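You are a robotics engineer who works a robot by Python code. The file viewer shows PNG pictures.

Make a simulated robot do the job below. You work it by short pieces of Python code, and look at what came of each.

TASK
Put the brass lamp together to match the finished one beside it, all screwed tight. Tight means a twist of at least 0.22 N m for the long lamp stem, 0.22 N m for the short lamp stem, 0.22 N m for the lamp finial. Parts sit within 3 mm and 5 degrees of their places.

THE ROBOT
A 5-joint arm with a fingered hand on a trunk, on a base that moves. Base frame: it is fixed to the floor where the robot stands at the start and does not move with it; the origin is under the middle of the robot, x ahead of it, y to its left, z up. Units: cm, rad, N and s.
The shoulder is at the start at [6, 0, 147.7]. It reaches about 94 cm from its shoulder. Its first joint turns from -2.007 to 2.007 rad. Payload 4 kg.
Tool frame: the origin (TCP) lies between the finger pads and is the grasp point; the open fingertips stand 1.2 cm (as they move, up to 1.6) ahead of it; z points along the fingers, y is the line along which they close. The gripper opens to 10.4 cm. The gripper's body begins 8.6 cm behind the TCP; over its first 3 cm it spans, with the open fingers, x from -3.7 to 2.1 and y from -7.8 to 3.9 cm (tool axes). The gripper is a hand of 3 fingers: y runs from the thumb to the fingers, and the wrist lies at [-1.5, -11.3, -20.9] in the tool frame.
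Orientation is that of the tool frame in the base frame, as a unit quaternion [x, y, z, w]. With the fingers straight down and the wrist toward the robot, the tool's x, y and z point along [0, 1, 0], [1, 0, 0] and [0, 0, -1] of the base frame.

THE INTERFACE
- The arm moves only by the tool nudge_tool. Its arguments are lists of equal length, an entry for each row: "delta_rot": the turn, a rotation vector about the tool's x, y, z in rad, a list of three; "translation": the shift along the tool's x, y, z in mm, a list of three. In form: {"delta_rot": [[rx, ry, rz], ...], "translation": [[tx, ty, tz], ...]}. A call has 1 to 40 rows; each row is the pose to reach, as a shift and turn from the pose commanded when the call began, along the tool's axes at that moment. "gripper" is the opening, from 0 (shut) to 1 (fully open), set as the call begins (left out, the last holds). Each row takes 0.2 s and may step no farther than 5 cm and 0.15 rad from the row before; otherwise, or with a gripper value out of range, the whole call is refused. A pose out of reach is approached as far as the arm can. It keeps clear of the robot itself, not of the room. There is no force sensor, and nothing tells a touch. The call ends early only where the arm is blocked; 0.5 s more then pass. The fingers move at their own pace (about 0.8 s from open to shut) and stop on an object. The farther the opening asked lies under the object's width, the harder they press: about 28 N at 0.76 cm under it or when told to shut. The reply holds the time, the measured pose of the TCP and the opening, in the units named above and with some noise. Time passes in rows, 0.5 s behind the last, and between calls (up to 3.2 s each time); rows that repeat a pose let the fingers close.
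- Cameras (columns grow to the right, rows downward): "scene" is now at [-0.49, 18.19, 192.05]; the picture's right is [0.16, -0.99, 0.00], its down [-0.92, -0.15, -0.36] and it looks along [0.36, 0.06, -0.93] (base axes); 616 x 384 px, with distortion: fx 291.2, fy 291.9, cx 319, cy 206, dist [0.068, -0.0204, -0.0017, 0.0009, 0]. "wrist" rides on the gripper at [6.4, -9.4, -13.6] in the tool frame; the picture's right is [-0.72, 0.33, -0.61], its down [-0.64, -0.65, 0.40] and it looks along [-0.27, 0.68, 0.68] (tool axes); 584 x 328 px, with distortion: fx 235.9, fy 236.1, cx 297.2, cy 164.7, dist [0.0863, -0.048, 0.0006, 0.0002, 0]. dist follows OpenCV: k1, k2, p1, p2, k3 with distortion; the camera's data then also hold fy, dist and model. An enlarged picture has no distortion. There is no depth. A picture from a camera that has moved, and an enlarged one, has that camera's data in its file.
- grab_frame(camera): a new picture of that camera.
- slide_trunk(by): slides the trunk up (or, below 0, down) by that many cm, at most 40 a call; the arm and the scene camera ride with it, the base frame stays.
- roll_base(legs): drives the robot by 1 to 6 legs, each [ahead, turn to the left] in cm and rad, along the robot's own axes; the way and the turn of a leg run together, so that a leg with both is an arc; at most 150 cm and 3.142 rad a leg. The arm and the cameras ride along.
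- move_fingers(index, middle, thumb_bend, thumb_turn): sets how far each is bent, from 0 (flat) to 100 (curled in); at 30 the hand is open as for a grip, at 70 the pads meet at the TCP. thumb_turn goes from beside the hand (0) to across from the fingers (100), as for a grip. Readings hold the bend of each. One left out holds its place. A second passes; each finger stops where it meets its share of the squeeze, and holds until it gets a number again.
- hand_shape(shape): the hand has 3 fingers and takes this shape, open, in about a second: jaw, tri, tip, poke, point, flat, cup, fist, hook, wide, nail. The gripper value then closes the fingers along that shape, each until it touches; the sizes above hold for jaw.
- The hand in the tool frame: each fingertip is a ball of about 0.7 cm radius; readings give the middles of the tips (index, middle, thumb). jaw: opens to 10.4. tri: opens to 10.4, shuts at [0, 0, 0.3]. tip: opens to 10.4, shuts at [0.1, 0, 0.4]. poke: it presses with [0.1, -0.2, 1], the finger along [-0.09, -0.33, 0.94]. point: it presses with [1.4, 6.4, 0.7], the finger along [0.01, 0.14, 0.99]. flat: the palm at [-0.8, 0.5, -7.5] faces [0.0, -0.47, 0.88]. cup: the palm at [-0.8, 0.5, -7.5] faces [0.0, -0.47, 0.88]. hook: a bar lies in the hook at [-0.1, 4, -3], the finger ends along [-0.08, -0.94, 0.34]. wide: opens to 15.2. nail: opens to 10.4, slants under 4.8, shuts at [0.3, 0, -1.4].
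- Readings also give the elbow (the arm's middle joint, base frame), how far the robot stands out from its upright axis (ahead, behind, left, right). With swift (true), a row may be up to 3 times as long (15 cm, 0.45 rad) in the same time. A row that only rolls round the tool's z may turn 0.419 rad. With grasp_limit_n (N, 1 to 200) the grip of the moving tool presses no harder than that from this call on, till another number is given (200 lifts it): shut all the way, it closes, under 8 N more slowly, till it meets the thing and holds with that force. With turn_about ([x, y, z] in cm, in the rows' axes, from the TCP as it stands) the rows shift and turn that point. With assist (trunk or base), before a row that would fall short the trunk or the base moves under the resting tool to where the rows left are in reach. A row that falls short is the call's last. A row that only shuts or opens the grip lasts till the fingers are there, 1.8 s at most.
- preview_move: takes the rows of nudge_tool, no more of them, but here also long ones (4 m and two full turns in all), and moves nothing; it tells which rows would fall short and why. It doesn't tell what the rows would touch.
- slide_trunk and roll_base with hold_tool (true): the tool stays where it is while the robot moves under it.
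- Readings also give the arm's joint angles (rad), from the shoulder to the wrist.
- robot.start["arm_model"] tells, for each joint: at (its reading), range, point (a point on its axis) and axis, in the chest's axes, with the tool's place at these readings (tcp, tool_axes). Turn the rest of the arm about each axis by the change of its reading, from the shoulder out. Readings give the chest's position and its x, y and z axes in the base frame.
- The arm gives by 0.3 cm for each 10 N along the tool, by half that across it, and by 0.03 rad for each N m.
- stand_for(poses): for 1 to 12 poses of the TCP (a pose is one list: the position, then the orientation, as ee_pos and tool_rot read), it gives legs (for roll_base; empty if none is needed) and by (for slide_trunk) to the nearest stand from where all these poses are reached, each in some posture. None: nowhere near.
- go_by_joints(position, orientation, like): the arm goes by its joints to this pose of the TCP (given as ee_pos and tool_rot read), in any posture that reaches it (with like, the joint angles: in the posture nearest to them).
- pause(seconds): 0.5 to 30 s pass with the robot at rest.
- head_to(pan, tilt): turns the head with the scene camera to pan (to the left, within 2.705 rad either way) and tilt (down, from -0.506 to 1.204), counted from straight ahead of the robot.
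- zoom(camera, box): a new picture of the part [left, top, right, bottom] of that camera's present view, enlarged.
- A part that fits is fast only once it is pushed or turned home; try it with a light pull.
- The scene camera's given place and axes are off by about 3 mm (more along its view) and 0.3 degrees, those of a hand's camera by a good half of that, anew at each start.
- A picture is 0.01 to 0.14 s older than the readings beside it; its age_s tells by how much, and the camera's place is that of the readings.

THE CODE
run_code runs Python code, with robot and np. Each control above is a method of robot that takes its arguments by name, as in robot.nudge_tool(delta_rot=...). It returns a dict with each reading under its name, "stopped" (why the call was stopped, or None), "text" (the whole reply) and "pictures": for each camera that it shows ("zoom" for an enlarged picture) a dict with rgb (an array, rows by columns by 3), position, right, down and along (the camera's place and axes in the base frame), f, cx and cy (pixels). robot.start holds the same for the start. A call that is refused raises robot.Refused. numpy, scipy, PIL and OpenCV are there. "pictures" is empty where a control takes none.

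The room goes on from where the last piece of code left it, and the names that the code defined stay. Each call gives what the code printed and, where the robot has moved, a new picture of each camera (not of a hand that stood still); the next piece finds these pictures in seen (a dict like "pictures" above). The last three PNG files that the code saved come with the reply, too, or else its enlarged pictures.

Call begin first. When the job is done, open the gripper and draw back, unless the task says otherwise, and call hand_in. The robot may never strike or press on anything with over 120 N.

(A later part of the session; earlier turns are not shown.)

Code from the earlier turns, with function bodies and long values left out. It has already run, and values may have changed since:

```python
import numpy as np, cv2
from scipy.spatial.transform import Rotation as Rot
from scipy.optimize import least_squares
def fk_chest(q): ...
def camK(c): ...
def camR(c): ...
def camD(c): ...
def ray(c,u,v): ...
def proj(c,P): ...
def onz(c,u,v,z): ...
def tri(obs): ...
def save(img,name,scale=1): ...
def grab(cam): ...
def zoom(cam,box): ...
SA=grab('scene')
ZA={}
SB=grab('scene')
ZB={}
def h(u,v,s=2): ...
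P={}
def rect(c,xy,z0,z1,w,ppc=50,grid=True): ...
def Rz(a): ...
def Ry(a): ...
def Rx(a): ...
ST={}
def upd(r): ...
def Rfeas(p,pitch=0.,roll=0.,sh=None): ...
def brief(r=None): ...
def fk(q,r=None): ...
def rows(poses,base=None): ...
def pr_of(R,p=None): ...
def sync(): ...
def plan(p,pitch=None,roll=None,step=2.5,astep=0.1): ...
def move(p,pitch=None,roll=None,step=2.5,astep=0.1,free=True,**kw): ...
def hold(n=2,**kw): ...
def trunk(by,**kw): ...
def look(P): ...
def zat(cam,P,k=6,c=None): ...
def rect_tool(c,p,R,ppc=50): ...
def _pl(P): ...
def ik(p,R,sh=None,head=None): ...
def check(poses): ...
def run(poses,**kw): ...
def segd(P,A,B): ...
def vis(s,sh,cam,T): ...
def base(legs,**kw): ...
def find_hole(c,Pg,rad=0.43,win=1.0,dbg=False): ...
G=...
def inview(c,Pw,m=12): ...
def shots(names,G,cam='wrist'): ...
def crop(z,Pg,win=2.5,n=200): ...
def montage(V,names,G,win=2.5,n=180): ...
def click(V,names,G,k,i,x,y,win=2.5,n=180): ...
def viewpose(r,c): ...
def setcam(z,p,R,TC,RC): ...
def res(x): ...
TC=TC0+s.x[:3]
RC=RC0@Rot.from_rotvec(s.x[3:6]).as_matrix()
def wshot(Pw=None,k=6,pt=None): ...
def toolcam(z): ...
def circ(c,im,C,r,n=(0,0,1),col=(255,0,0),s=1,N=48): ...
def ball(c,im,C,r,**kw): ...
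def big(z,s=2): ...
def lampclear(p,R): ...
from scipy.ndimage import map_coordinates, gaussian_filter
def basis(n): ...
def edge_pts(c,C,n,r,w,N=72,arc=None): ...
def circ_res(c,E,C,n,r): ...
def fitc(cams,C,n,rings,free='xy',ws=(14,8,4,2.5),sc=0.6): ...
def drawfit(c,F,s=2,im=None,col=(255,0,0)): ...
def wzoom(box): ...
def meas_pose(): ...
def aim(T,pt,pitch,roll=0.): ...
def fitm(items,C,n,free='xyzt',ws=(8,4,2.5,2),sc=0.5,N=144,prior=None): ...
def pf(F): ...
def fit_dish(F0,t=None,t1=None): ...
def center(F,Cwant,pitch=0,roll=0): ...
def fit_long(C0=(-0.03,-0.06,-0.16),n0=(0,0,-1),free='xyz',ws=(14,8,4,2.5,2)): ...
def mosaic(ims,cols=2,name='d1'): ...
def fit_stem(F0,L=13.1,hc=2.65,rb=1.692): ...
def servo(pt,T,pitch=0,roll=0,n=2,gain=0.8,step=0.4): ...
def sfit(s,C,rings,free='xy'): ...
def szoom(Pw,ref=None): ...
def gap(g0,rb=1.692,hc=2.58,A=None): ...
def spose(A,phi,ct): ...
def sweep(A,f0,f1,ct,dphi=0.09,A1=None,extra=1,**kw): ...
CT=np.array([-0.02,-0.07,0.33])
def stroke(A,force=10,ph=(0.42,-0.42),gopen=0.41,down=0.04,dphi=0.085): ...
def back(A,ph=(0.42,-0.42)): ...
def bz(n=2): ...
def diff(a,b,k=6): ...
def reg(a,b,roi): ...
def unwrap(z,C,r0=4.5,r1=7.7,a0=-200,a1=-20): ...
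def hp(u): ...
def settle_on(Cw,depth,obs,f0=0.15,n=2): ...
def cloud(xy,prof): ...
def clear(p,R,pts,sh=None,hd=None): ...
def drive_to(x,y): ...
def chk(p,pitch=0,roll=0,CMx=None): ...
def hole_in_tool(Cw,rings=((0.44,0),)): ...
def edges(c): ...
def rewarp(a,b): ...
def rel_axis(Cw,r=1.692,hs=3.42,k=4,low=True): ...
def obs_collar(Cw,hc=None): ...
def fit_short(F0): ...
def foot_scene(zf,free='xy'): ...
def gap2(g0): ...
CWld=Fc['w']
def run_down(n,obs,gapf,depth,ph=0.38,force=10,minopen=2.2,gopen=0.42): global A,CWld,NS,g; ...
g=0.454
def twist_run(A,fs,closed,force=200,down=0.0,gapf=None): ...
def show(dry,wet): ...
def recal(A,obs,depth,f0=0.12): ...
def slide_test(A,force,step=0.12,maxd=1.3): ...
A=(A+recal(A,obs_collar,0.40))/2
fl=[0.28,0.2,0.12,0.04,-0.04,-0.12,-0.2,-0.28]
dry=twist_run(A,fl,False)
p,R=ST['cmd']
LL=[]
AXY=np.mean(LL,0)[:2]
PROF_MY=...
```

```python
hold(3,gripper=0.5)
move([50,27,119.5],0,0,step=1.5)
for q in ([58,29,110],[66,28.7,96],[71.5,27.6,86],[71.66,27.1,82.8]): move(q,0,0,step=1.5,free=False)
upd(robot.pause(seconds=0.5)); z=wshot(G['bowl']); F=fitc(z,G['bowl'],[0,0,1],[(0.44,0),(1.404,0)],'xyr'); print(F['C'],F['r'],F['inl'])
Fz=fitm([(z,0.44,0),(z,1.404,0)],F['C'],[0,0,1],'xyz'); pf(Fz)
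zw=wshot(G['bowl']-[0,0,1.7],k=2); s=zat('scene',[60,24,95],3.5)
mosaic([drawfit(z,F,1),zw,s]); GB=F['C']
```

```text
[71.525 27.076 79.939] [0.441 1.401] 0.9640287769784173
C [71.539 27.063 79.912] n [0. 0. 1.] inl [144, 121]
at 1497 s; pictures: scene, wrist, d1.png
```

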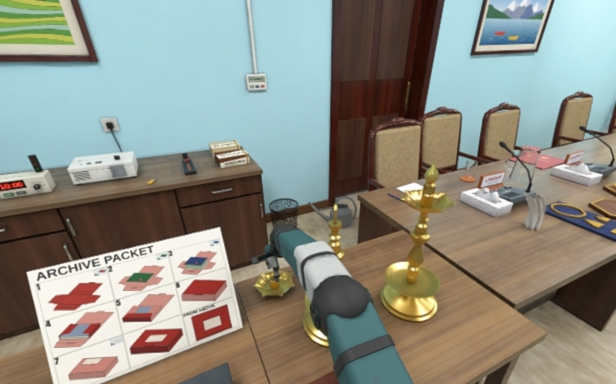

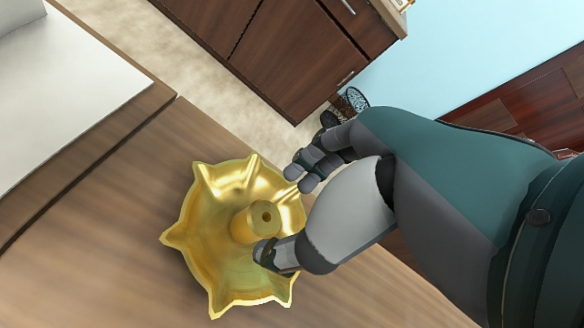

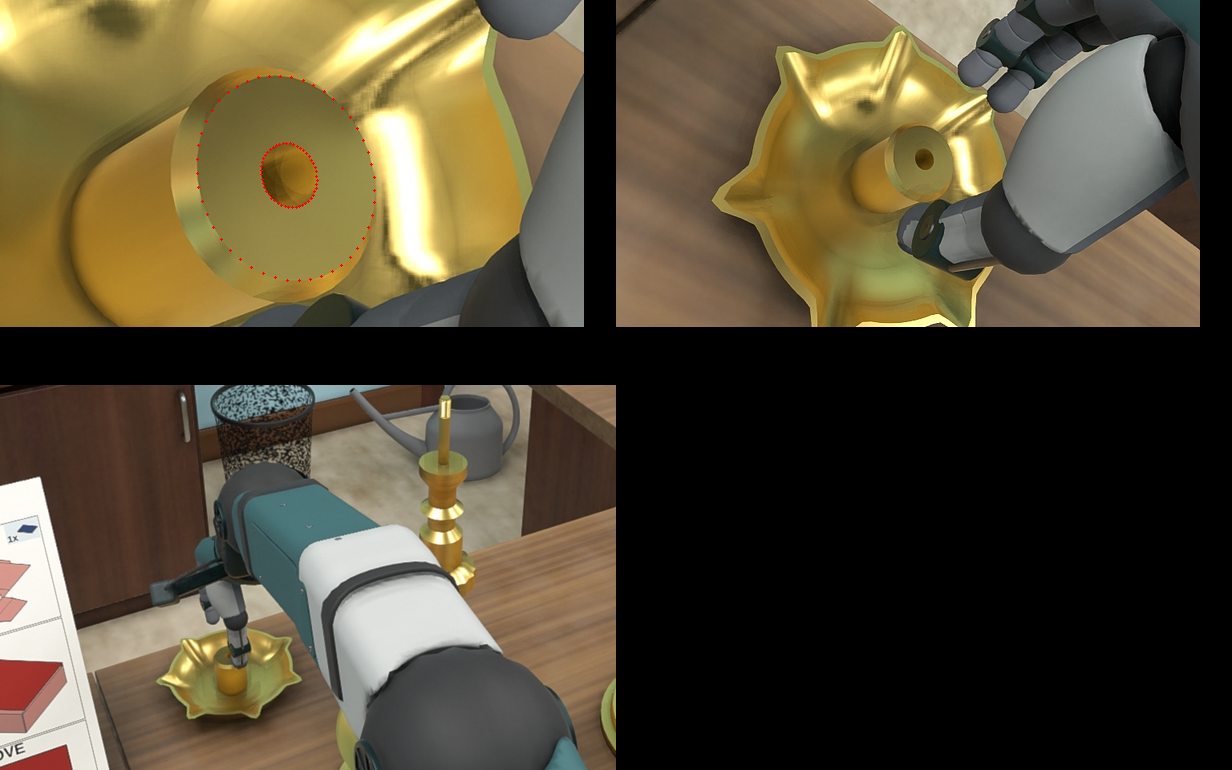

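```python
GB=np.array([71.53,27.07,79.92])
move(aim(GB-[0,0,1.35],CT,0),0,0,step=0.7,free=False); upd(robot.pause(seconds=0.5))
HR=((0.44,0),(1.404,0))
F,t=hole_in_tool(GB,HR); pf(F); CW=np.array([-0.02,-0.07,-1.02])
if np.linalg.norm((F['C']-CW)[:2])>0.08: center(F,CW+(F['C']-CW)*0.3); F,t=hole_in_tool(GB,HR); pf(F)
hold(9,gripper=0,grasp_limit_n=6); hold(4,gripper=0,grasp_limit_n=18); brief()
t=toolcam(wshot(pt=F['C'])); F=fitm([(t,0.44,0),(t,1.404,0)],F['C'],F['n'],'xyz'); pf(F); F1,_=hole_in_tool(GB,HR); pf(F1)
F['C']=(F['C']+F1['C'])/2
BOWLBOX=[120,120,490,328]; t1=toolcam(wzoom(BOWLBOX))
Fr=fitc(t1,F['C']-1.85*F['n'],F['n'],[(6.0,0)],'zr',ws=(5,4,2.5,2)); print(Fr); RB=(Fr['r'][0],(Fr['C']-F['C'])@F['n']); print(RB)
mosaic([drawfit(t1,Fr,2)],1); FW0=F
```

```text
C [ 0.371 -0.092 -1.153] n [-0.002  0.    -1.   ] inl [144, 136]
C [ 0.05  -0.014 -0.975] n [-0.  0. -1.] inl [144, 122]
t 1504.3 p [71.67, 26.93, 79.04] q [-0.236, 1.126, 0.0, 0.843, 0.0, 0.527, 0.0] open 1.94 tips [[0.81, 1.62, 0.44], [-0.96, 1.52, 0.33], [0.01, -1.97, 0.26]] chest [-10.94, 39.16, 98.93]
C [-0.007 -0.008 -0.993] n [-0.  0. -1.] inl [144, 97]
C [-0.004 -0.013 -1.002] n [-0.     0.001 -1.   ] inl [144, 92]
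{'C': array([-0.005, -0.011,  0.843]), 'n': array([-0.,  0., -1.]), 'r': array([6.045]), 'inl': 0.8461538461538461, 'N': 39, 'rings': [(np.float64(6.045192687110713), 0)]}
(np.float64(6.045192687110713), np.float64(-1.8404099865443888))
at 1504 s; pictures: scene, wrist, d1.png
```

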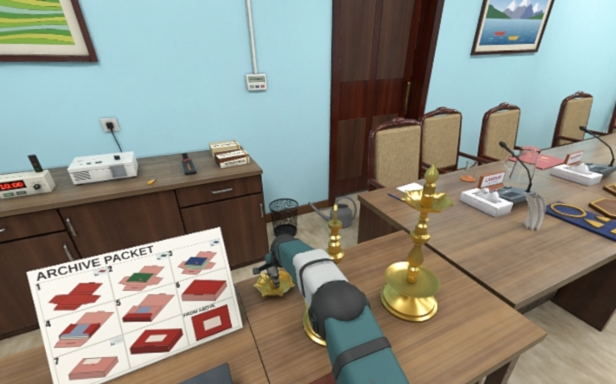

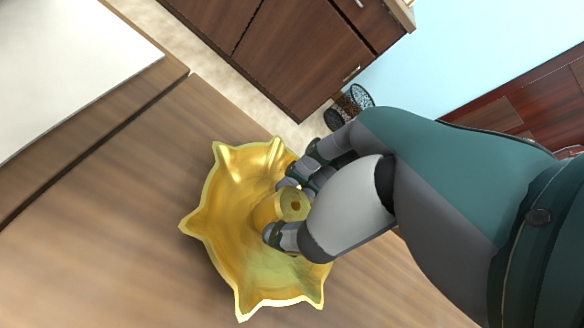

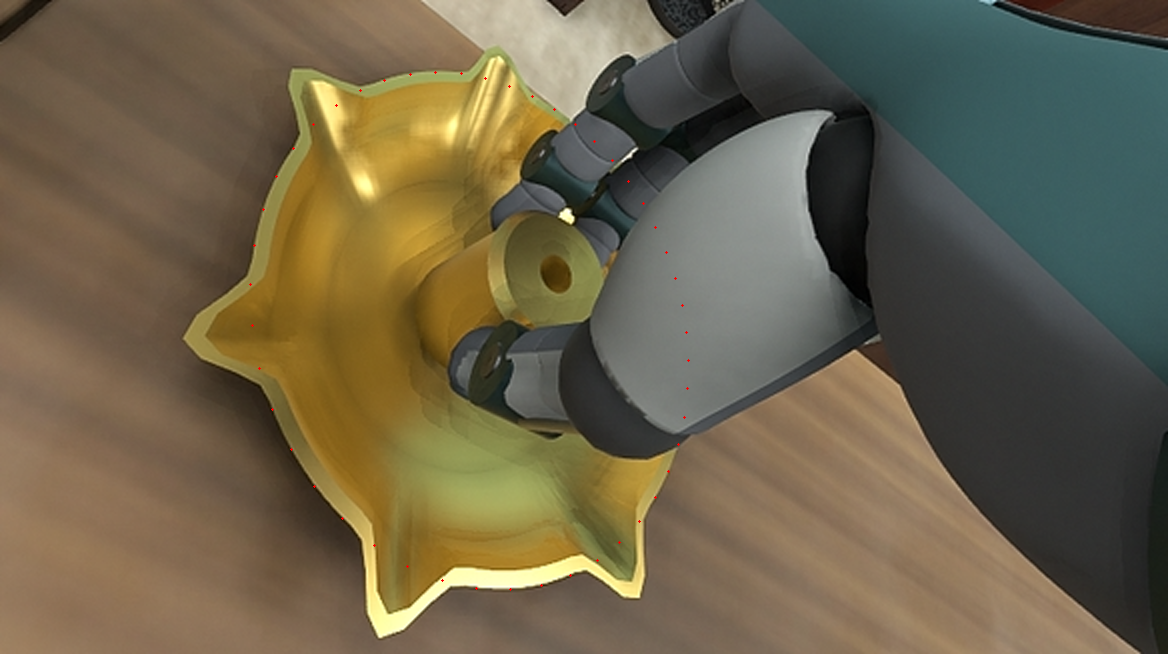

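```python
def fit_bowl(F0):
    t=toolcam(wshot(pt=[0,0,-1])); t1=toolcam(wzoom(BOWLBOX))
    F=fitm([(t,0.44,0),(t,1.404,0),(t1,RB[0],RB[1])],F0['C'],F0['n'],ws=(5,3.5,2.5,2)); F['b']=F['C']-4.0*F['n']; return F,t,t1
F,t,t1=fit_bowl(FW0); pf(F)
move(ST['cmd'][0]+[0,0,2],0,0,step=0.5,free=False); upd(robot.pause(seconds=0.5)); F,t,t1=fit_bowl(F); pf(F)
for q in ([70.5,27.8,87],[65.5,28.7,97],[58,29.5,111],[52,28,121],[49.5,17.93,120.8]): move(q,0,0,step=1.2,free=False)
upd(robot.pause(seconds=1)); F,t,t1=fit_bowl(F); pf(F); pm,Rm=meas_pose(); TIP=np.array([49.48,17.94,115.95]); print('axis',Rm@F['n'],'foot-stud',pm+Rm@F['b']-TIP)
s=zat('scene',TIP,6); mosaic([drawfit(t1,F,1),s])
```

```text
C [-0.007 -0.01  -1.   ] n [-0.003 -0.002 -1.   ] inl [144, 96, 61]
C [ 0.006  0.04  -0.959] n [ 0.005  0.02  -1.   ] inl [144, 99, 69]
C [-0.067 -0.006 -0.913] n [ 0.008  0.01  -1.   ] inl [144, 94, 72]
axis [0.016 0.002 1.   ] foot-stud [-0.083 -0.249  1.639]
at 1519 s; pictures: scene, wrist, d1.png
```

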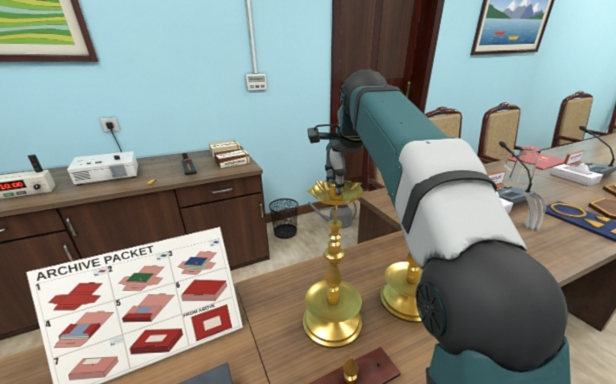

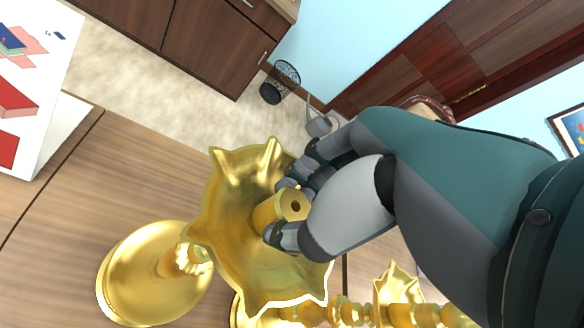

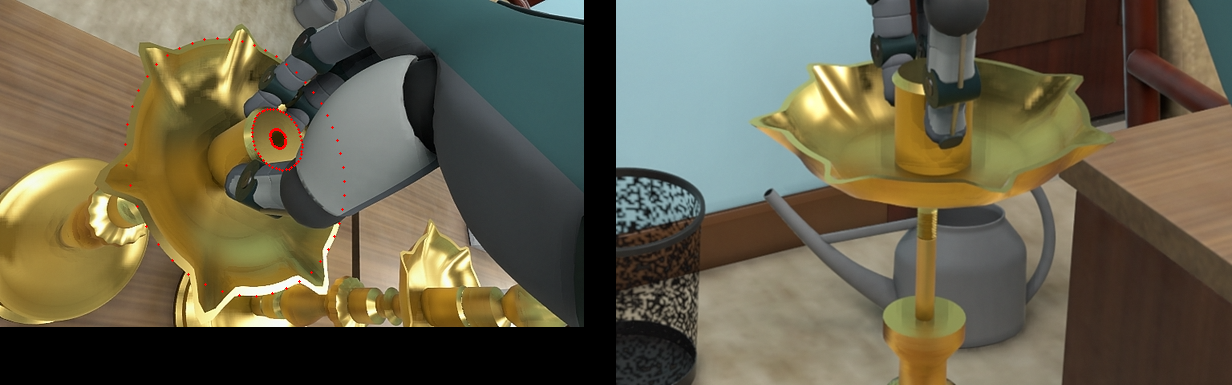

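```python
c=grab('scene'); SCAM=dict(c); u,v=proj(c,TIP+[-0.85,0.47,-0.5]); SBOX=[u-51.3,v-32,u+51.3,v+32]; s=szoom(0)
Fc=fitm([(s,1.692,0)],[48.66,18.40,110.7],[0,0,1],'xy',ws=(8,4,2)); pf(Fc); SAX=Fc['C'][:2]
print(servo(F['b'],TIP+[0,0,0.4],n=2))
def lat_bowl():
    F_,t,t1=fit_bowl(F); pm,Rm=meas_pose(); top=pm+Rm@F_['C']; s=szoom(0)
    Fs=fitm([(s,RB[0],RB[1]),(s,1.5,-3.55,(0.1,1))],[*SAX,top[2]],Rm@F_['n'],'xy',ws=(5,3,2)); print('reading foot-stud',pm+Rm@F_['b']-TIP,'scene foot-stud',(Fs['C']-4*Fs['n'])[:2]-SAX,Fs['inl']); return F_,Fs,s
F,Fs,s=lat_bowl()
mosaic([drawfit(s,Fs,2,drawfit(s,Fc,2))],1)
```

```text
C [ 48.647  18.366 110.7  ] n [0. 0. 1.] inl [130]
[-0.    -0.101 -0.032]
reading foot-stud [-0.006 -0.098  0.372] scene foot-stud [-0.079  0.146] [47, 55]
at 1522 s; pictures: scene, wrist, d1.png
```

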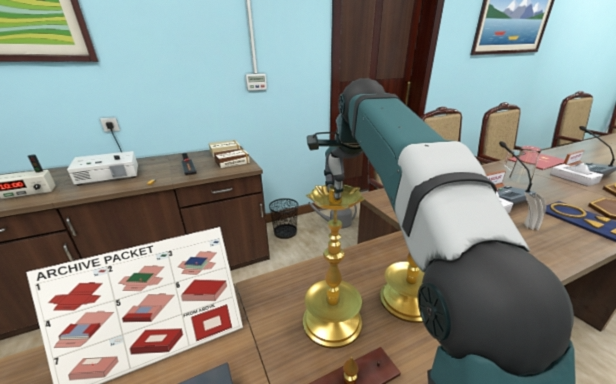

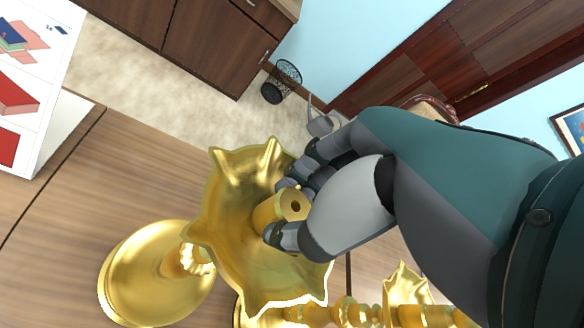

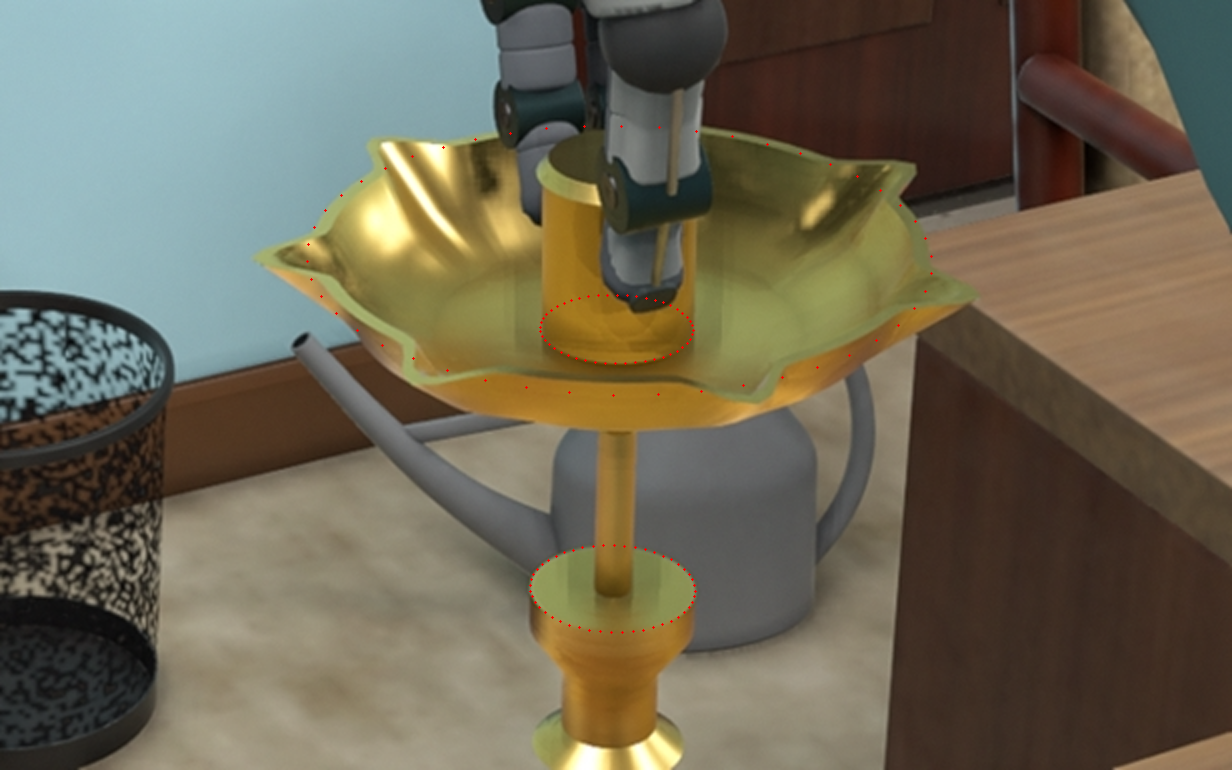

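```python
p=ST['cmd'][0].copy(); F0=F
def lean():
    s=szoom(0); Fl=fitm([(s,1.59,-3.78,(-0.5,1)),(s,1.692,-0.86,(0.2,1))],[*SAX,110.7],[0,0,1],'xy',ws=(5,3,2)); return Fl['C'][:2]-SAX
l0=lean(); print(l0)
for dz in (0.25,0.45,0.65,0.9,1.2,1.7):
    move(p-[0,0,dz],0,0,step=0.25,free=False); upd(robot.pause(seconds=0.5)); F,t,t1=fit_bowl(F); pm,Rm=meas_pose()
    print(dz,'C',F['C'],'n',F['n'],'foot-stud',pm+Rm@F['b']-TIP,'meas-cmd',pm-ST['cmd'][0],'lean',lean()-l0)
    if F['C'][2]<F0['C'][2]-0.08 or np.linalg.norm(F['n']-F0['n'])>0.05 or (pm+Rm@F['b']-TIP)[2]>0.37-dz+0.3: print('touch'); break
save(np.zeros((8,8,3)),'n')
```

```text
[-0.043  0.027]
0.25 C [-0.069 -0.007 -0.913] n [ 0.008  0.011 -1.   ] foot-stud [-0.022 -0.073  0.074] meas-cmd [-0.005 -0.203 -0.176] lean [-0.003 -0.   ]
0.45 C [-0.071 -0.005 -0.909] n [ 0.008  0.01  -1.   ] foot-stud [ 0.017 -0.039 -0.134] meas-cmd [ 0.029 -0.166 -0.181] lean [-0.001 -0.004]
0.65 C [-0.062 -0.003 -0.905] n [ 0.019  0.01  -1.   ] foot-stud [-0.025 -0.02  -0.388] meas-cmd [-0.005 -0.114 -0.231] lean [-0.02  0.02]
0.9 C [-0.052 -0.027 -0.901] n [ 0.015  0.009 -1.   ] foot-stud [-0.045 -0.095 -0.557] meas-cmd [-0.016 -0.219 -0.147] lean [-0.01   0.006]
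1.2 C [-0.063 -0.03  -0.896] n [ 0.014  0.01  -1.   ] foot-stud [ 0.009 -0.001 -0.834] meas-cmd [ 0.047 -0.123 -0.118] lean [-0.007  0.004]
1.7 C [-0.066 -0.032 -0.896] n [ 0.011  0.01  -1.   ] foot-stud [-0.027 -0.037 -1.302] meas-cmd [ 0.008 -0.167 -0.086] lean [-0.003 -0.002]
at 1530 s; pictures: scene, wrist, n.png
```

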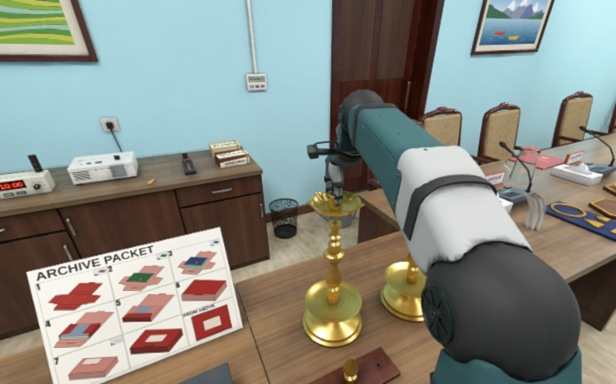

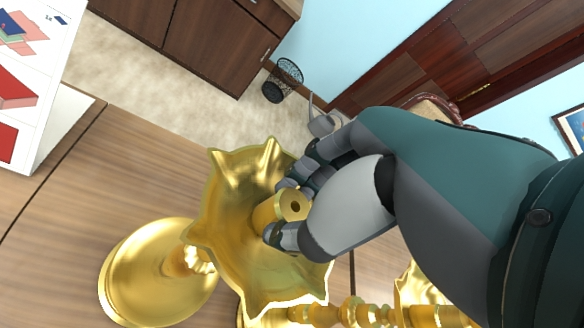

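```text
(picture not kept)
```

```python
for dz in (2.5,3.3,4.1,4.8,5.3,5.55,5.75):
    move(p+[0.02,0.03,-dz],0,0,step=0.3,free=False); upd(robot.pause(seconds=0.5)); F,t,t1=fit_bowl(F); pm,Rm=meas_pose()
    print(dz,'C',F['C'],'n',F['n'],'foot-stud',pm+Rm@F['b']-TIP,'meas-cmd',pm-ST['cmd'][0])
    if F['C'][2]<F0['C'][2]-0.08 or np.linalg.norm(F['n']-F0['n'])>0.05: print('touch'); break
sp=np.array([onz(ZA['lamp'],*h(u,v),112.75) for u,v in [(618,78),(505,148),(505,277),(634,372),(788,351),(840,232),(763,110)]]); cc=sp.mean(0); an=np.degrees(np.arctan2(sp[:,1]-cc[1],sp[:,0]-cc[0])); print(cc,np.linalg.norm(sp-cc,axis=1),an%(360/7))
mosaic([big(t1,2),t],1)
```

```text
2.5 C [-0.066 -0.037 -0.896] n [ 0.015  0.01  -1.   ] foot-stud [-0.012 -0.145 -2.164] meas-cmd [ 0.017 -0.293 -0.149]
3.3 C [-0.076 -0.032 -0.894] n [ 0.013  0.011 -1.   ] foot-stud [-0.097 -0.096 -2.884] meas-cmd [-0.068 -0.239 -0.066]
4.1 C [-0.096 -0.032 -0.896] n [ 0.009  0.008 -1.   ] foot-stud [-0.007 -0.073 -3.686] meas-cmd [ 0.009 -0.213 -0.069]
4.8 C [-0.047 -0.059 -0.891] n [ 0.002 -0.002 -1.   ] foot-stud [ 0.042  0.003 -4.449] meas-cmd [ 0.018 -0.202 -0.127]
5.3 C [-0.054 -0.088 -0.906] n [-0.002 -0.005 -1.   ] foot-stud [ 0.026  0.031 -4.923] meas-cmd [ 0.016 -0.188 -0.116]
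5.55 C [-0.082 -0.074 -0.894] n [ 0.002 -0.004 -1.   ] foot-stud [-0.013 -0.045 -5.221] meas-cmd [-0.015 -0.223 -0.153]
5.75 C [-0.076 -0.083 -0.887] n [ 0.001 -0.007 -1.   ] foot-stud [-0.    -0.026 -5.339] meas-cmd [-0.01  -0.211 -0.063]
[ 43.717  -8.115 112.75 ] [6.89  7.002 7.132 6.989 7.095 7.029 7.081] [8.87  9.224 7.81  8.749 9.657 8.82  9.197]
at 1539 s; pictures: scene, wrist, d1.png
```

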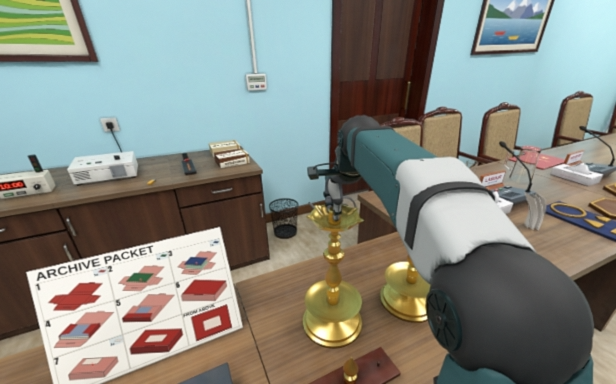

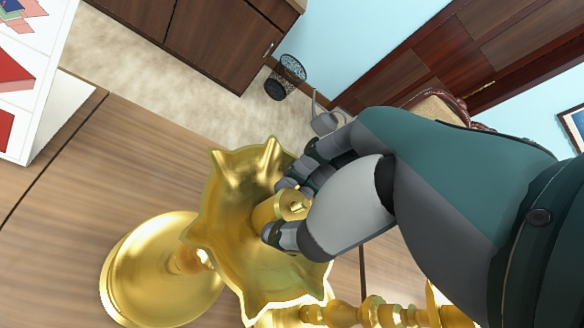

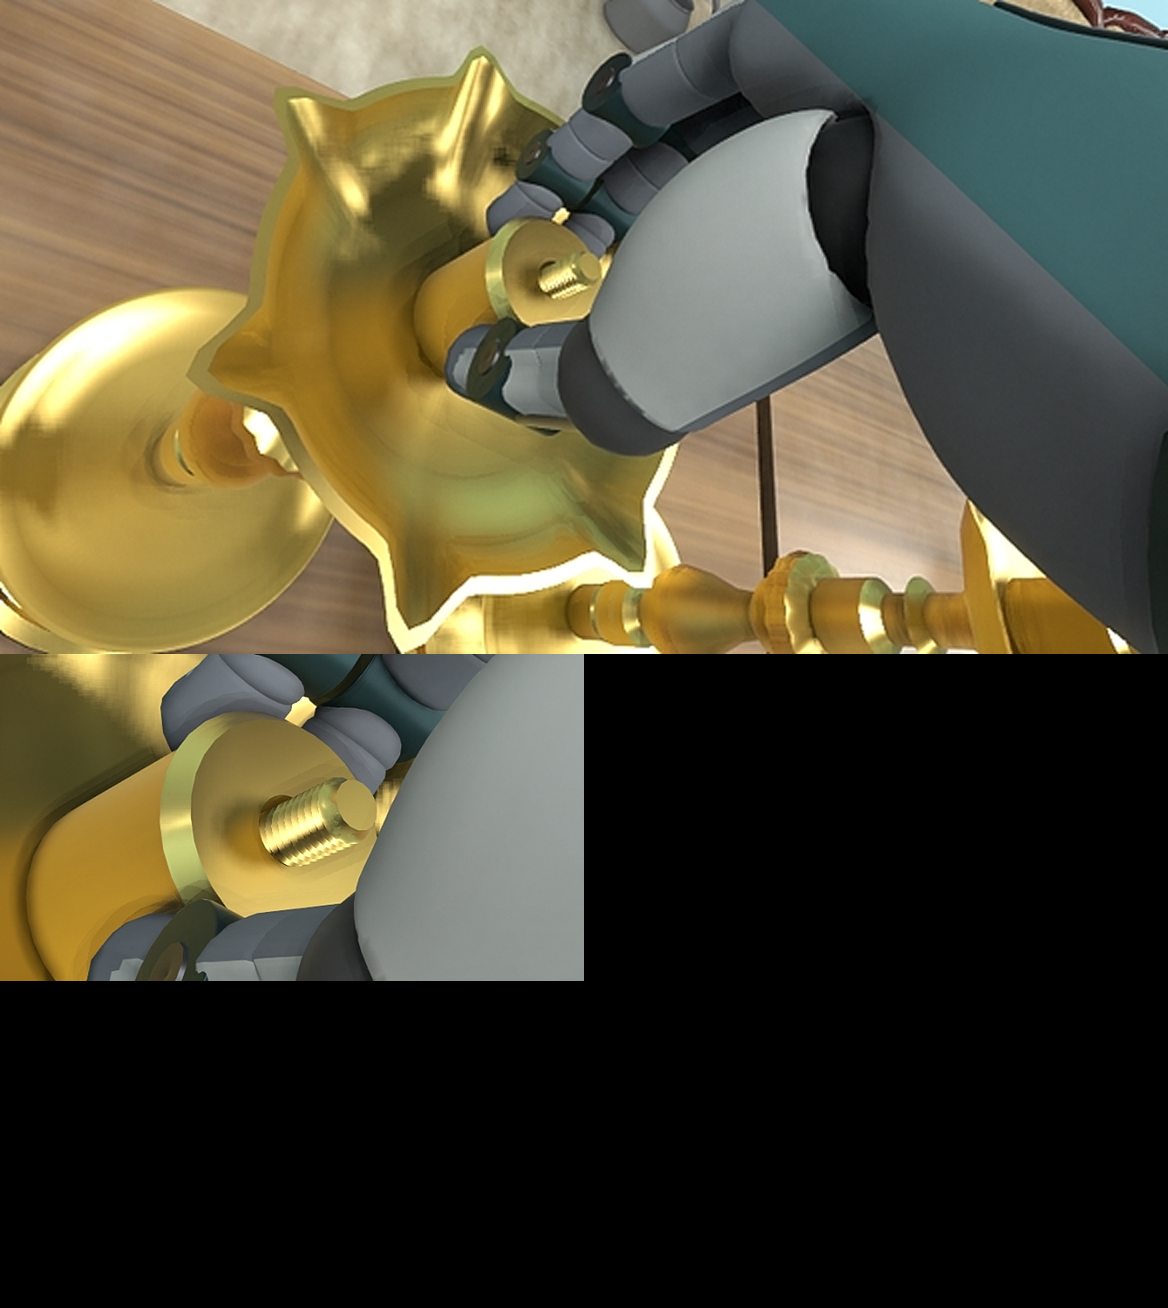

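```python
w=setcam(t1,pm,Rm,TC,RC); top=pm+Rm@F['C']
sp=np.array([onz(w,*h(u,v),top[2]-1.8) for u,v in [(480,47),(275,88),(188,375),(403,652),(648,586)]]); an=np.degrees(np.arctan2(sp[:,1]-top[1],sp[:,0]-top[0])); print(top,np.linalg.norm(sp[:,:2]-top[:2],axis=1),an%(360/7))
dl=(8.9-np.mean(an%(360/7))+180/7)%(360/7)-180/7; print('turn by',dl)
```

```text
[ 49.464  17.91  114.611] [7.169 7.252 7.213 7.213 7.144] [13.756 13.122 12.97  13.099 12.54 ]
turn by -4.197524113130662
at 1539 s; pictures: none, as the robot has not moved
```

```python
CTs=F['C']-1.25*F['n']; p,R=ST['cmd']; A=p+R@CTs; y0=np.arctan2(A[1]-ST['sh'][1],A[0]-ST['sh'][0]); ph0=np.arctan2(R[1,1],R[0,1])-y0
hold(3,grasp_limit_n=8,gripper=0); sweep(A,ph0,ph0-0.075,CTs,dphi=0.03,extra=2)
hold(6,gripper=0.5); p,R=ST['cmd']; run([(p+[0,0,d],R) for d in (1,2,3,4,5,5)]); LL=[];LH=[]
for q,pi in (([49.4,17.9,119.5],0),([47,18,120.5],-0.2),([48,17,122],0)):
    move(q,pi,0,step=1.2); upd(robot.pause(seconds=0.5)); z=wshot([49.45,17.9,115.2],k=5); pm,Rm=meas_pose(); z=setcam(z,pm,Rm,TC,RC)
    F=fitm([(z,1.404,0)],[49.48,17.92,114.7],[0,0,1],'xy'); F2=fitm([(z,1.404,0)],F['C'],[0,0,1],'xyz',ws=(3,2)); F3=fitm([(z,0.27,0)],[49.48,17.92,115.92],[0,0,1],'xy'); print(F['C'],F['inl'],F2['C'],F3['C'],F3['inl']); LL.append(F3['C']); LH.append(F['C'])
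TIP=np.mean(LL,0); HUB2=np.mean(LH,0); print(TIP,HUB2)
mosaic([drawfit(z,F,1),szoom(0)])
```

```text
[ 49.462  18.019 114.7  ] [88] [ 49.515  17.928 114.518] [ 49.431  17.988 115.92 ] [58]
[ 49.443  17.971 114.7  ] [111] [ 49.485  17.914 114.539] [ 49.42   17.943 115.92 ] [62]
[ 49.335  17.996 114.7  ] [85] [ 49.393  17.925 114.508] [ 49.286  17.977 115.92 ] [55]
[ 49.379  17.969 115.92 ] [ 49.413  17.995 114.7  ]
at 1550 s; pictures: scene, wrist, d1.png
```

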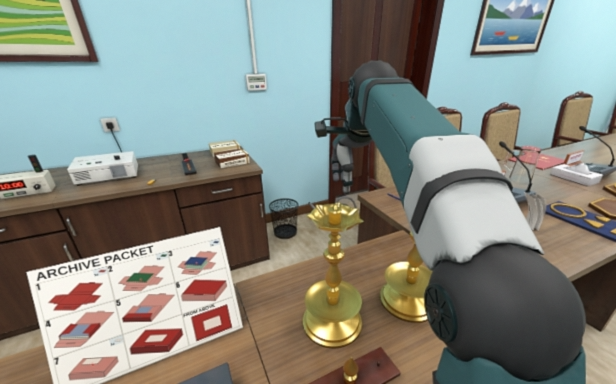

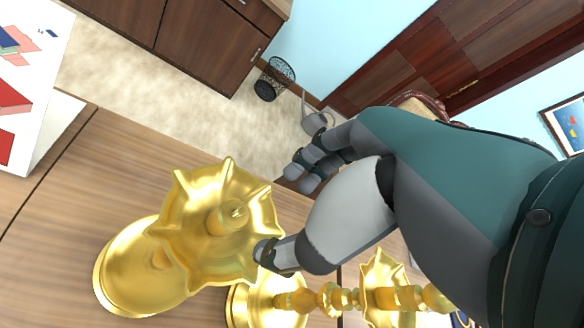

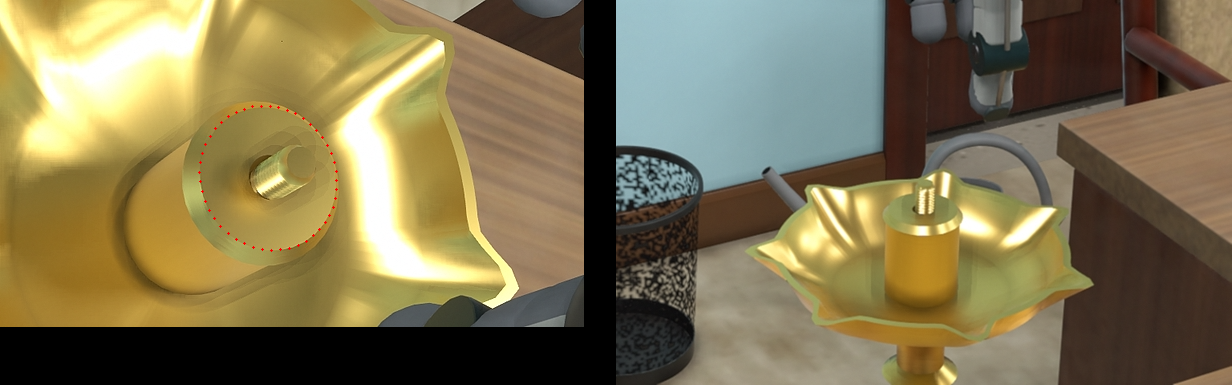

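```python
TIP=np.array([49.41,17.94,115.82]); HUB2=np.array([49.44,17.96,114.61])
PROF_MY=PROF_MY[:-2]+[(4,35),(7.2,37),(1.6,38.7),(0.4,40)]; CM=cloud(AXY,PROF_MY)
for q in ([41,29,121],[34,30,110],[33,27,98],[32,24.2,90],[32,24.2,82.2]): chk(q)
trunk(6)
move([41,29,126],0,0); move([35.5,31,112],0,0); upd(robot.pause(seconds=0.5))
c=grab('scene'); z=zat('scene',[43.4,-7.7,118],6,c); print(z['position'])
move([35,26,97],-0.35,0); upd(robot.pause(seconds=0.5)); z1=wshot(G['fin']-[0,0,2],k=5)
mosaic([z,z1]); ZF=z
```

```text
[ 41.  29. 121.] fin 28.6 mine [43.  28.9 16.3 25.8 26.2 12.   8.6]
[ 34.  30. 110.] fin 28.0 mine [44.3 24.7 12.7 21.8 24.  14.9  5.4]
[33. 27. 98.] fin 26.1 mine [44.3 19.1 11.2 17.6 20.4 14.6  8. ]
[32.  24.2 90. ] fin 21.7 mine [43.4 18.6 15.2 18.9 21.3 14.3  6. ]
[32.  24.2 82.2] fin 20.8 mine [39.2 20.5 11.5 20.8 20.9 13.1  2.5]
[ -2.35  52.77 154.66]
at 1558 s; pictures: scene, wrist, d1.png
```

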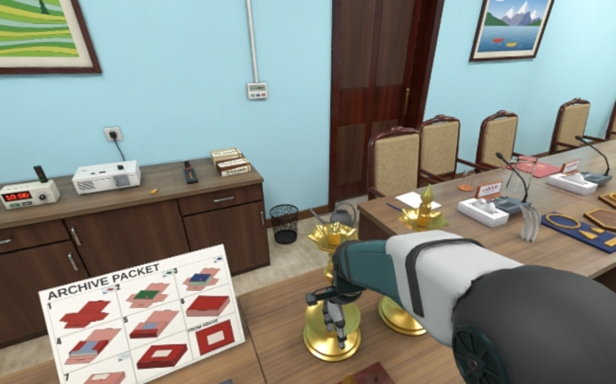

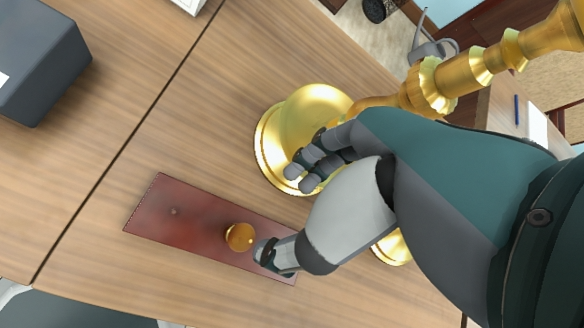

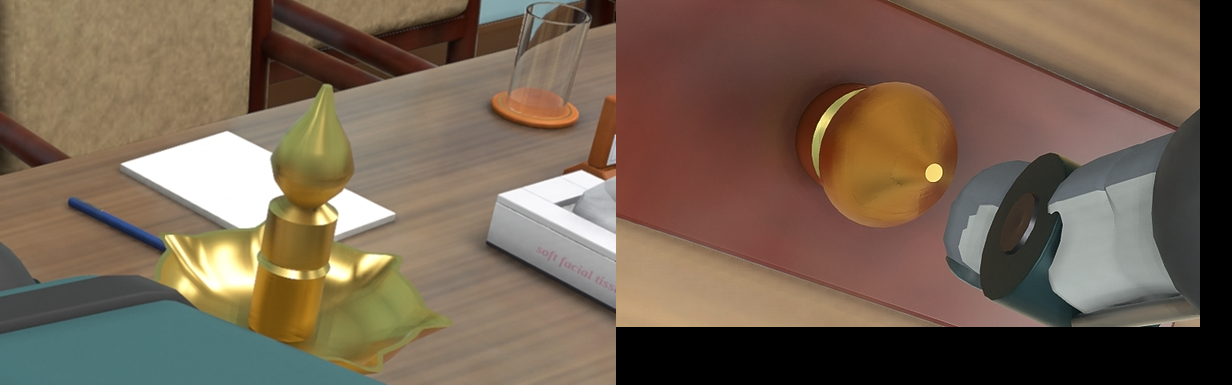

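```python
im=rect(ZB['top'],P['lamp_tip'],113.5,123.5,2.5,80)
LL=[]; Zs=[]
for q,pi,ro in (([35,26,97],-0.35,0),([33,23,94],-0.1,0),([32,24.2,89],0,0)):
    move(q,pi,ro,step=1.2); upd(robot.pause(seconds=0.5)); z=wshot(G['fin']-[0,0,3],k=4.5); pm,Rm=meas_pose(); z=setcam(z,pm,Rm,TC,RC)
    Ft=fitc(z,[32.03,24.12,85.78],[0,0,1],[(0.19,0)],'xyr',ws=(8,5,3,2)); Fw=fitc(z,Ft['C']-[0,0,3.85],[0,0,1],[(1.79,0,(-0.3,1))],'zr',ws=(6,4,2)); Fc=fitc(z,Ft['C']-[0,0,6.2],[0,0,1],[(1.49,0,(0.3,1))],'z',ws=(6,4,2)); Fb2=fitc(z,Ft['C']-[0,0,8.45],[0,0,1],[(1.49,0,(0.3,1))],'z',ws=(6,4,2))
    print(Ft['C'],Ft['r'],Ft['inl'],'widest',Fw['C'][2]-85.78,Fw['r'],Fw['inl'],'cyl top',Fc['C'][2]-85.78,'bottom',Fb2['C'][2]-85.78); LL.append(Ft['C']); Zs.append(drawfit(z,Fb2,1,drawfit(z,Fc,1,drawfit(z,Fw,1,drawfit(z,Ft,1)))))
print(np.mean(LL,0)); save(np.hstack([im,np.vstack([Zs[1],Zs[2],np.zeros((800-2*Zs[1].shape[0],584,3),np.uint8)])]),'d1')
```

```text
[32.072 24.125 85.78 ] [0.201] 1.0 widest -3.783556786556886 [1.794] 1.0 cyl top -6.15738029067559 bottom -8.448016468033416
[31.987 24.103 85.78 ] [0.2] 1.0 widest -3.7562364132429877 [1.783] 0.9761904761904762 cyl top -6.029732118230285 bottom -8.307078819630348
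[31.997 24.131 85.78 ] [0.199] 1.0 widest -3.845003859641423 [1.783] 0.8333333333333334 cyl top -6.05564476474089 bottom -8.353478543889196
[32.018 24.12  85.78 ]
at 1562 s; pictures: scene, wrist, d1.png
```

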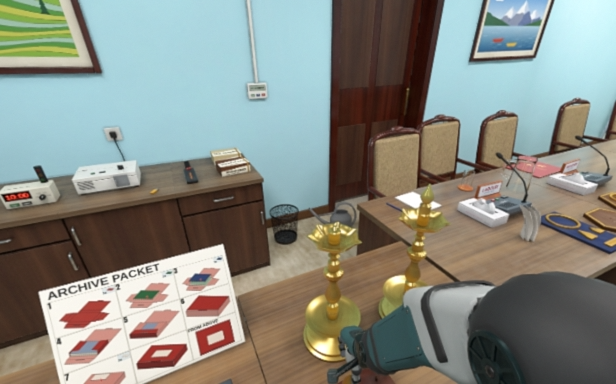

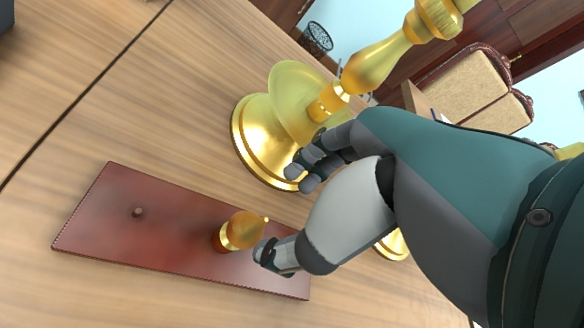

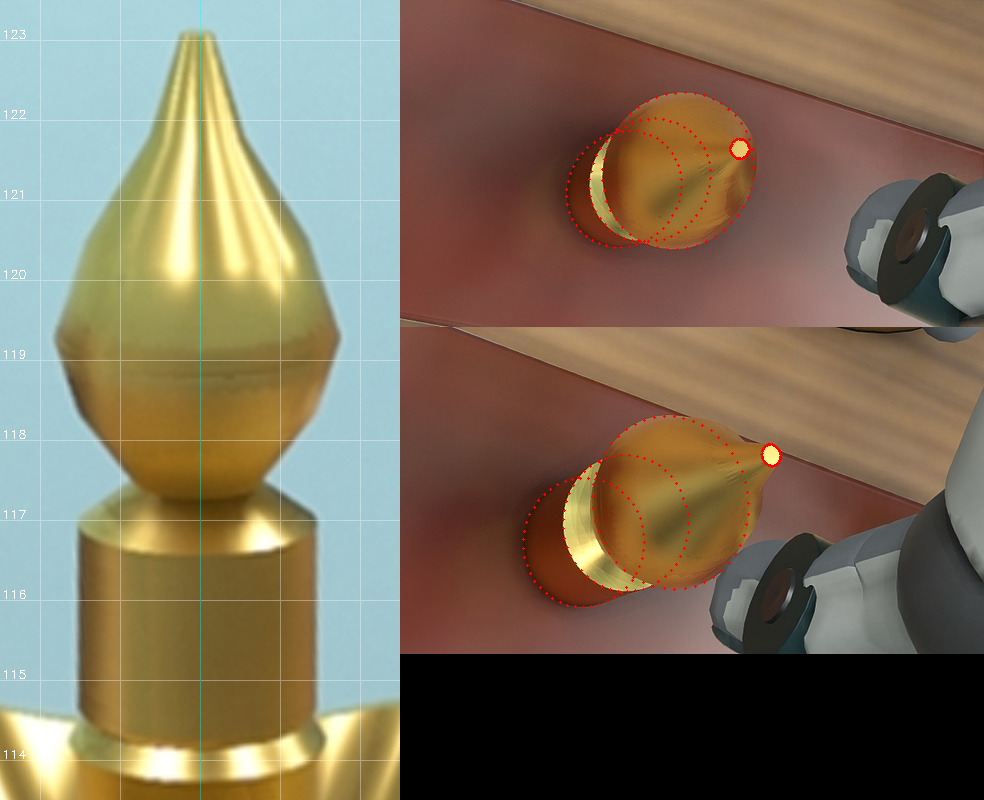

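```python
GF=np.array([32.02,24.12,85.78-3.8])
FR=[(1.787,0,(-0.5,1)),(1.49,-2.28,(0.3,1)),(1.49,-4.58,(0.3,1))]
def obs_fin(Cw,free='xyz',F0=None):
    pm,Rm=meas_pose(); nv=Rm.T@[0,0,1.]; C0=Rm.T@(Cw-pm) if F0 is None else F0['C']; nv=nv if F0 is None else F0['n']
    t=toolcam(wshot(pt=C0+nv*0.0,k=3.6)); F=fitm([(t,)+g for g in FR]+[(t,0.2,3.8)],C0,nv,free,ws=(10,6,4,2.5,2))
    F['w']=pm+Rm@F['C']; F['cmdw']=ST['cmd'][0]+ST['cmd'][1]@F['C']; F['b']=F['C']-4.75*F['n']; return F,t
hold(3,gripper=0.48)
move(aim(GF,CT,0),0,0,step=0.7); upd(robot.pause(seconds=0.5))
F,t=obs_fin(GF); pf(F); print(F['w']); CW=CT.copy()
if np.linalg.norm(F['C']-CW)>0.08: center(F,CW+(F['C']-CW)*0.3); F,t=obs_fin(GF); pf(F)
im0=drawfit(t,F,1)
hold(5,gripper=0.39); hold(9,gripper=0,grasp_limit_n=5); F,t=obs_fin(GF,'xyzt'); pf(F); brief()
hold(5,gripper=0,grasp_limit_n=12); F,t=obs_fin(GF,'xyzt'); pf(F); brief()
mosaic([im0,drawfit(t,F,1)])
```

```text
C [-0.072 -0.241  0.327] n [-0.001  0.001 -1.   ] inl [39, 47, 19, 36]
[31.942 24.106 81.925]
C [-0.003 -0.121  0.333] n [-0.001  0.002 -1.   ] inl [41, 52, 16, 55]
C [ 0.024 -0.105  0.386] n [ 0.022 -0.003 -1.   ] inl [23, 43, 33, 37]
t 1571.6 p [32.06, 24.19, 82.34] q [-0.016, 0.318, 0.0, 2.522, 0.0, -0.346, 0.0] open 3.11 tips [[0.77, 2.15, 0.37], [-0.92, 2.13, 0.4], [-0.01, -2.48, 0.31]] chest [-11.03, 39.01, 104.88]
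C [ 0.008 -0.151  0.327] n [ 0.002 -0.003 -1.   ] inl [35, 46, 28, 51]
t 1572.7 p [32.08, 24.07, 82.37] q [-0.016, 0.316, 0.0, 2.522, 0.0, -0.342, 0.0] open 2.75 tips [[0.86, 2.01, 0.41], [-0.82, 2.12, 0.47], [-0.04, -2.28, 0.32]] chest [-11.03, 39.01, 104.88]
at 1573 s; pictures: scene, wrist, d1.png
```

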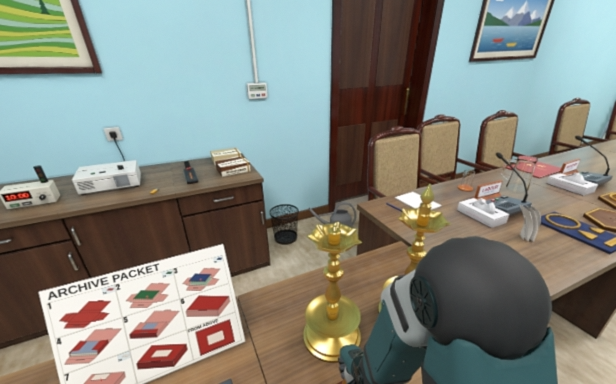

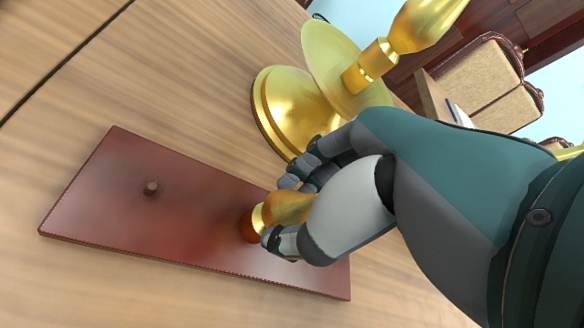

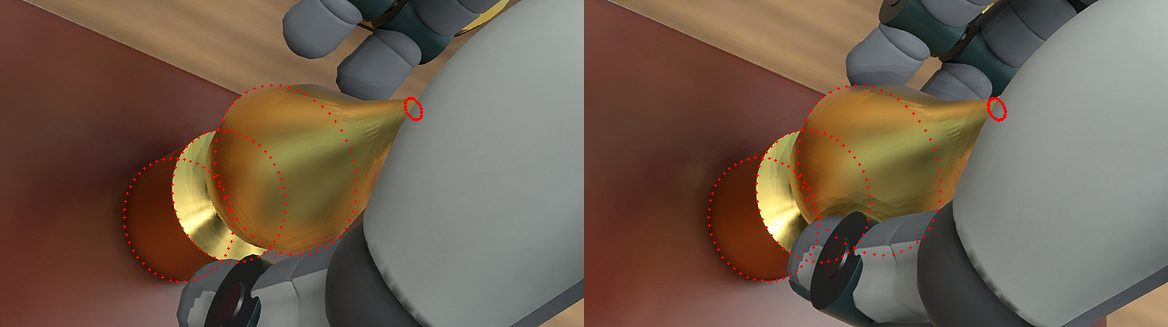

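```python
lib11=r'''
from scipy.spatial import ConvexHull
def sil_pts(c,C,n,prof,ds=5):
    n,a,b=basis(n); t=np.linspace(0,2*np.pi,96,endpoint=False)
    X=np.concatenate([o*n+r*(np.cos(t)[:,None]*a+np.sin(t)[:,None]*b) for r,o in prof]); uv=proj(c,C+X); hv=ConvexHull(uv).vertices
    out=[];nr=[];acc=0
    for i,j in zip(hv,np.roll(hv,-1)):
        d=uv[j]-uv[i]; l=np.linalg.norm(d)
        while acc<l: out.append(X[i]+(X[j]-X[i])*acc/l); nr.append([d[1]/l,-d[0]/l]); acc+=ds
        acc-=l
    return np.array(out),np.array(nr)
def ring_pts(c,C,n,r,o,arc,ds=5):
    n,a,b=basis(n); s=c['f']/np.linalg.norm(C-c['position']); t=np.arange(0,2*np.pi,ds/s/r); d=np.cos(t)[:,None]*a+np.sin(t)[:,None]*b
    to=c['position']-C; to-=n*(to@n); to/=np.linalg.norm(to); d=d[(d@to>=arc[0])&(d@to<=arc[1])]; X=o*n+r*d
    tg=proj(c,C+X+1e-3*np.cross(n,d))-proj(c,C+X); nr=np.c_[tg[:,1],-tg[:,0]]; return X,nr/np.linalg.norm(nr,axis=1)[:,None]
def fits(cams,C,n,convex,rings,free='xyz',ws=(10,6,4,2.5,2),sc=0.5,ds=4):
    cams=cams if isinstance(cams,list) else [cams]; C=np.array(C,float); n=np.array(n,float); n/=np.linalg.norm(n)
    imgs=[gaussian_filter(c['rgb'].astype(float),(0.8,0.8,0)) for c in cams]
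    for w in ws:
        D=[]
        for c,img in zip(cams,imgs):
            L_=[sil_pts(c,C,n,p,ds) for p in convex]+[ring_pts(c,C,n,*g,ds=ds) for g in rings]; X=np.concatenate([l[0] for l in L_]); nr=np.concatenate([l[1] for l in L_])
            uv=proj(c,C+X); s=np.arange(-w,w+0.01,0.25); Q=uv[:,None,:]+s[None,:,None]*nr[:,None,:]; H,W=img.shape[:2]
            val=np.stack([map_coordinates(img[...,k],[Q[...,1],Q[...,0]],order=1,mode='nearest') for k in range(3)],-1)
            gr=np.linalg.norm(val[:,4:]-val[:,:-4],axis=-1); ss=s[2:-2]; j=np.argmax(gr*np.exp(-0.5*(ss/(w*0.9))**2),1)
            ok=(gr[np.arange(len(j)),j]>5)&(j>0)&(j<len(ss)-1)&(uv[:,0]>3)&(uv[:,0]<W-3)&(uv[:,1]>3)&(uv[:,1]<H-3)
            D.append((c,X[ok],nr[ok],(uv+ss[j][:,None]*nr)[ok]))
        n0,a,b=basis(n)
        def un(x):
            x=list(x); Cc=C.copy(); Rr=np.eye(3)
            for i,k in enumerate('xyz'):
                if k in free: Cc[i]+=x.pop(0)
            if 't' in free: Rr=Rot.from_rotvec(0.2*(a*x.pop(0)+b*x.pop(0))).as_matrix()
            return Cc,Rr
        def f(x):
            Cc,Rr=un(x); return np.concatenate([((proj(c,Cc+X@Rr.T)-E)*nr).sum(1) for c,X,nr,E in D])
        s=least_squares(f,np.zeros(sum(q in free for q in 'xyz')+2*('t' in free)),loss='cauchy',f_scale=max(sc,w/6),x_scale=0.1); C,Rr=un(s.x); n=Rr@n
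    return dict(C=C,n=n,inl=[int((np.abs(s.fun)<0.7).sum()),len(s.fun)],convex=convex,rg=rings)
def draws(c,F,s=2):
    im=big(c,s)
    for X,nr in [sil_pts(c,F['C'],F['n'],p,6) for p in F['convex']]+[ring_pts(c,F['C'],F['n'],*g,ds=6) for g in F['rg']]:
        for u,v in (proj(c,F['C']+X)+0.5)*s-0.5: cv2.circle(im,(int(round(u)),int(round(v))),1,(255,0,0),-1)
    return im
'''
open('lib11.py','w').write(lib11); exec(lib11)
FCV=[[(0.57,2.5),(1.43,1.2),(1.787,0),(1.5,-0.95),(0.8,-1.95)],[(1.492,-2.28),(1.492,-4.58)]]; FRG=[(1.492,-2.28,(0.2,1))]
pm,Rm=meas_pose(); print('expected',Rm.T@(GF-pm),Rm.T@[0,0,1.])
for fr in('xyz','xyzt'):
    F=fits(t,F['C'],Rm.T@[0,0,1.],FCV,FRG,fr); pf(F)
im0=draws(t,F)
def fin_in_hand(F0):
    t=toolcam(wshot(pt=F0['C']-F0['n'],k=3.6)); F=fits(t,F0['C'],F0['n'],FCV,FRG,'xyzt',ws=(6,4,2.5,2)); F['b']=F['C']-4.72*F['n']; return F,t
p=ST['cmd'][0].copy(); move(p+[0,0,1.5],0,0,step=0.3,free=False); move(p+[0,0,3.5],0,0,step=0.5,free=False); upd(robot.pause(seconds=0.5)); F,t=fin_in_hand(F); pf(F); brief()
mosaic([im0[60:620,150:900],draws(t,F)[60:620,150:900]])
```

```text
expected [-0.003 -0.106  0.304] [-0.002  0.001 -1.   ]
C [-0.038 -0.084  0.446] n [-0.002  0.001 -1.   ] inl [124, 167]
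C [-0.122  0.089  0.681] n [-0.01   0.024 -1.   ] inl [118, 179]
C [-0.038 -0.085  0.499] n [-0.014 -0.005 -1.   ] inl [150, 185]
t 1575.6 p [31.87, 24.13, 85.81] q [-0.016, 0.194, 0.0, 2.527, 0.0, -0.225, 0.0] open 2.72 tips [[0.86, 2.01, 0.41], [-0.82, 2.12, 0.47], [-0.04, -2.28, 0.32]] chest [-11.01, 39.0, 104.88]
at 1576 s; pictures: scene, wrist, d1.png
```

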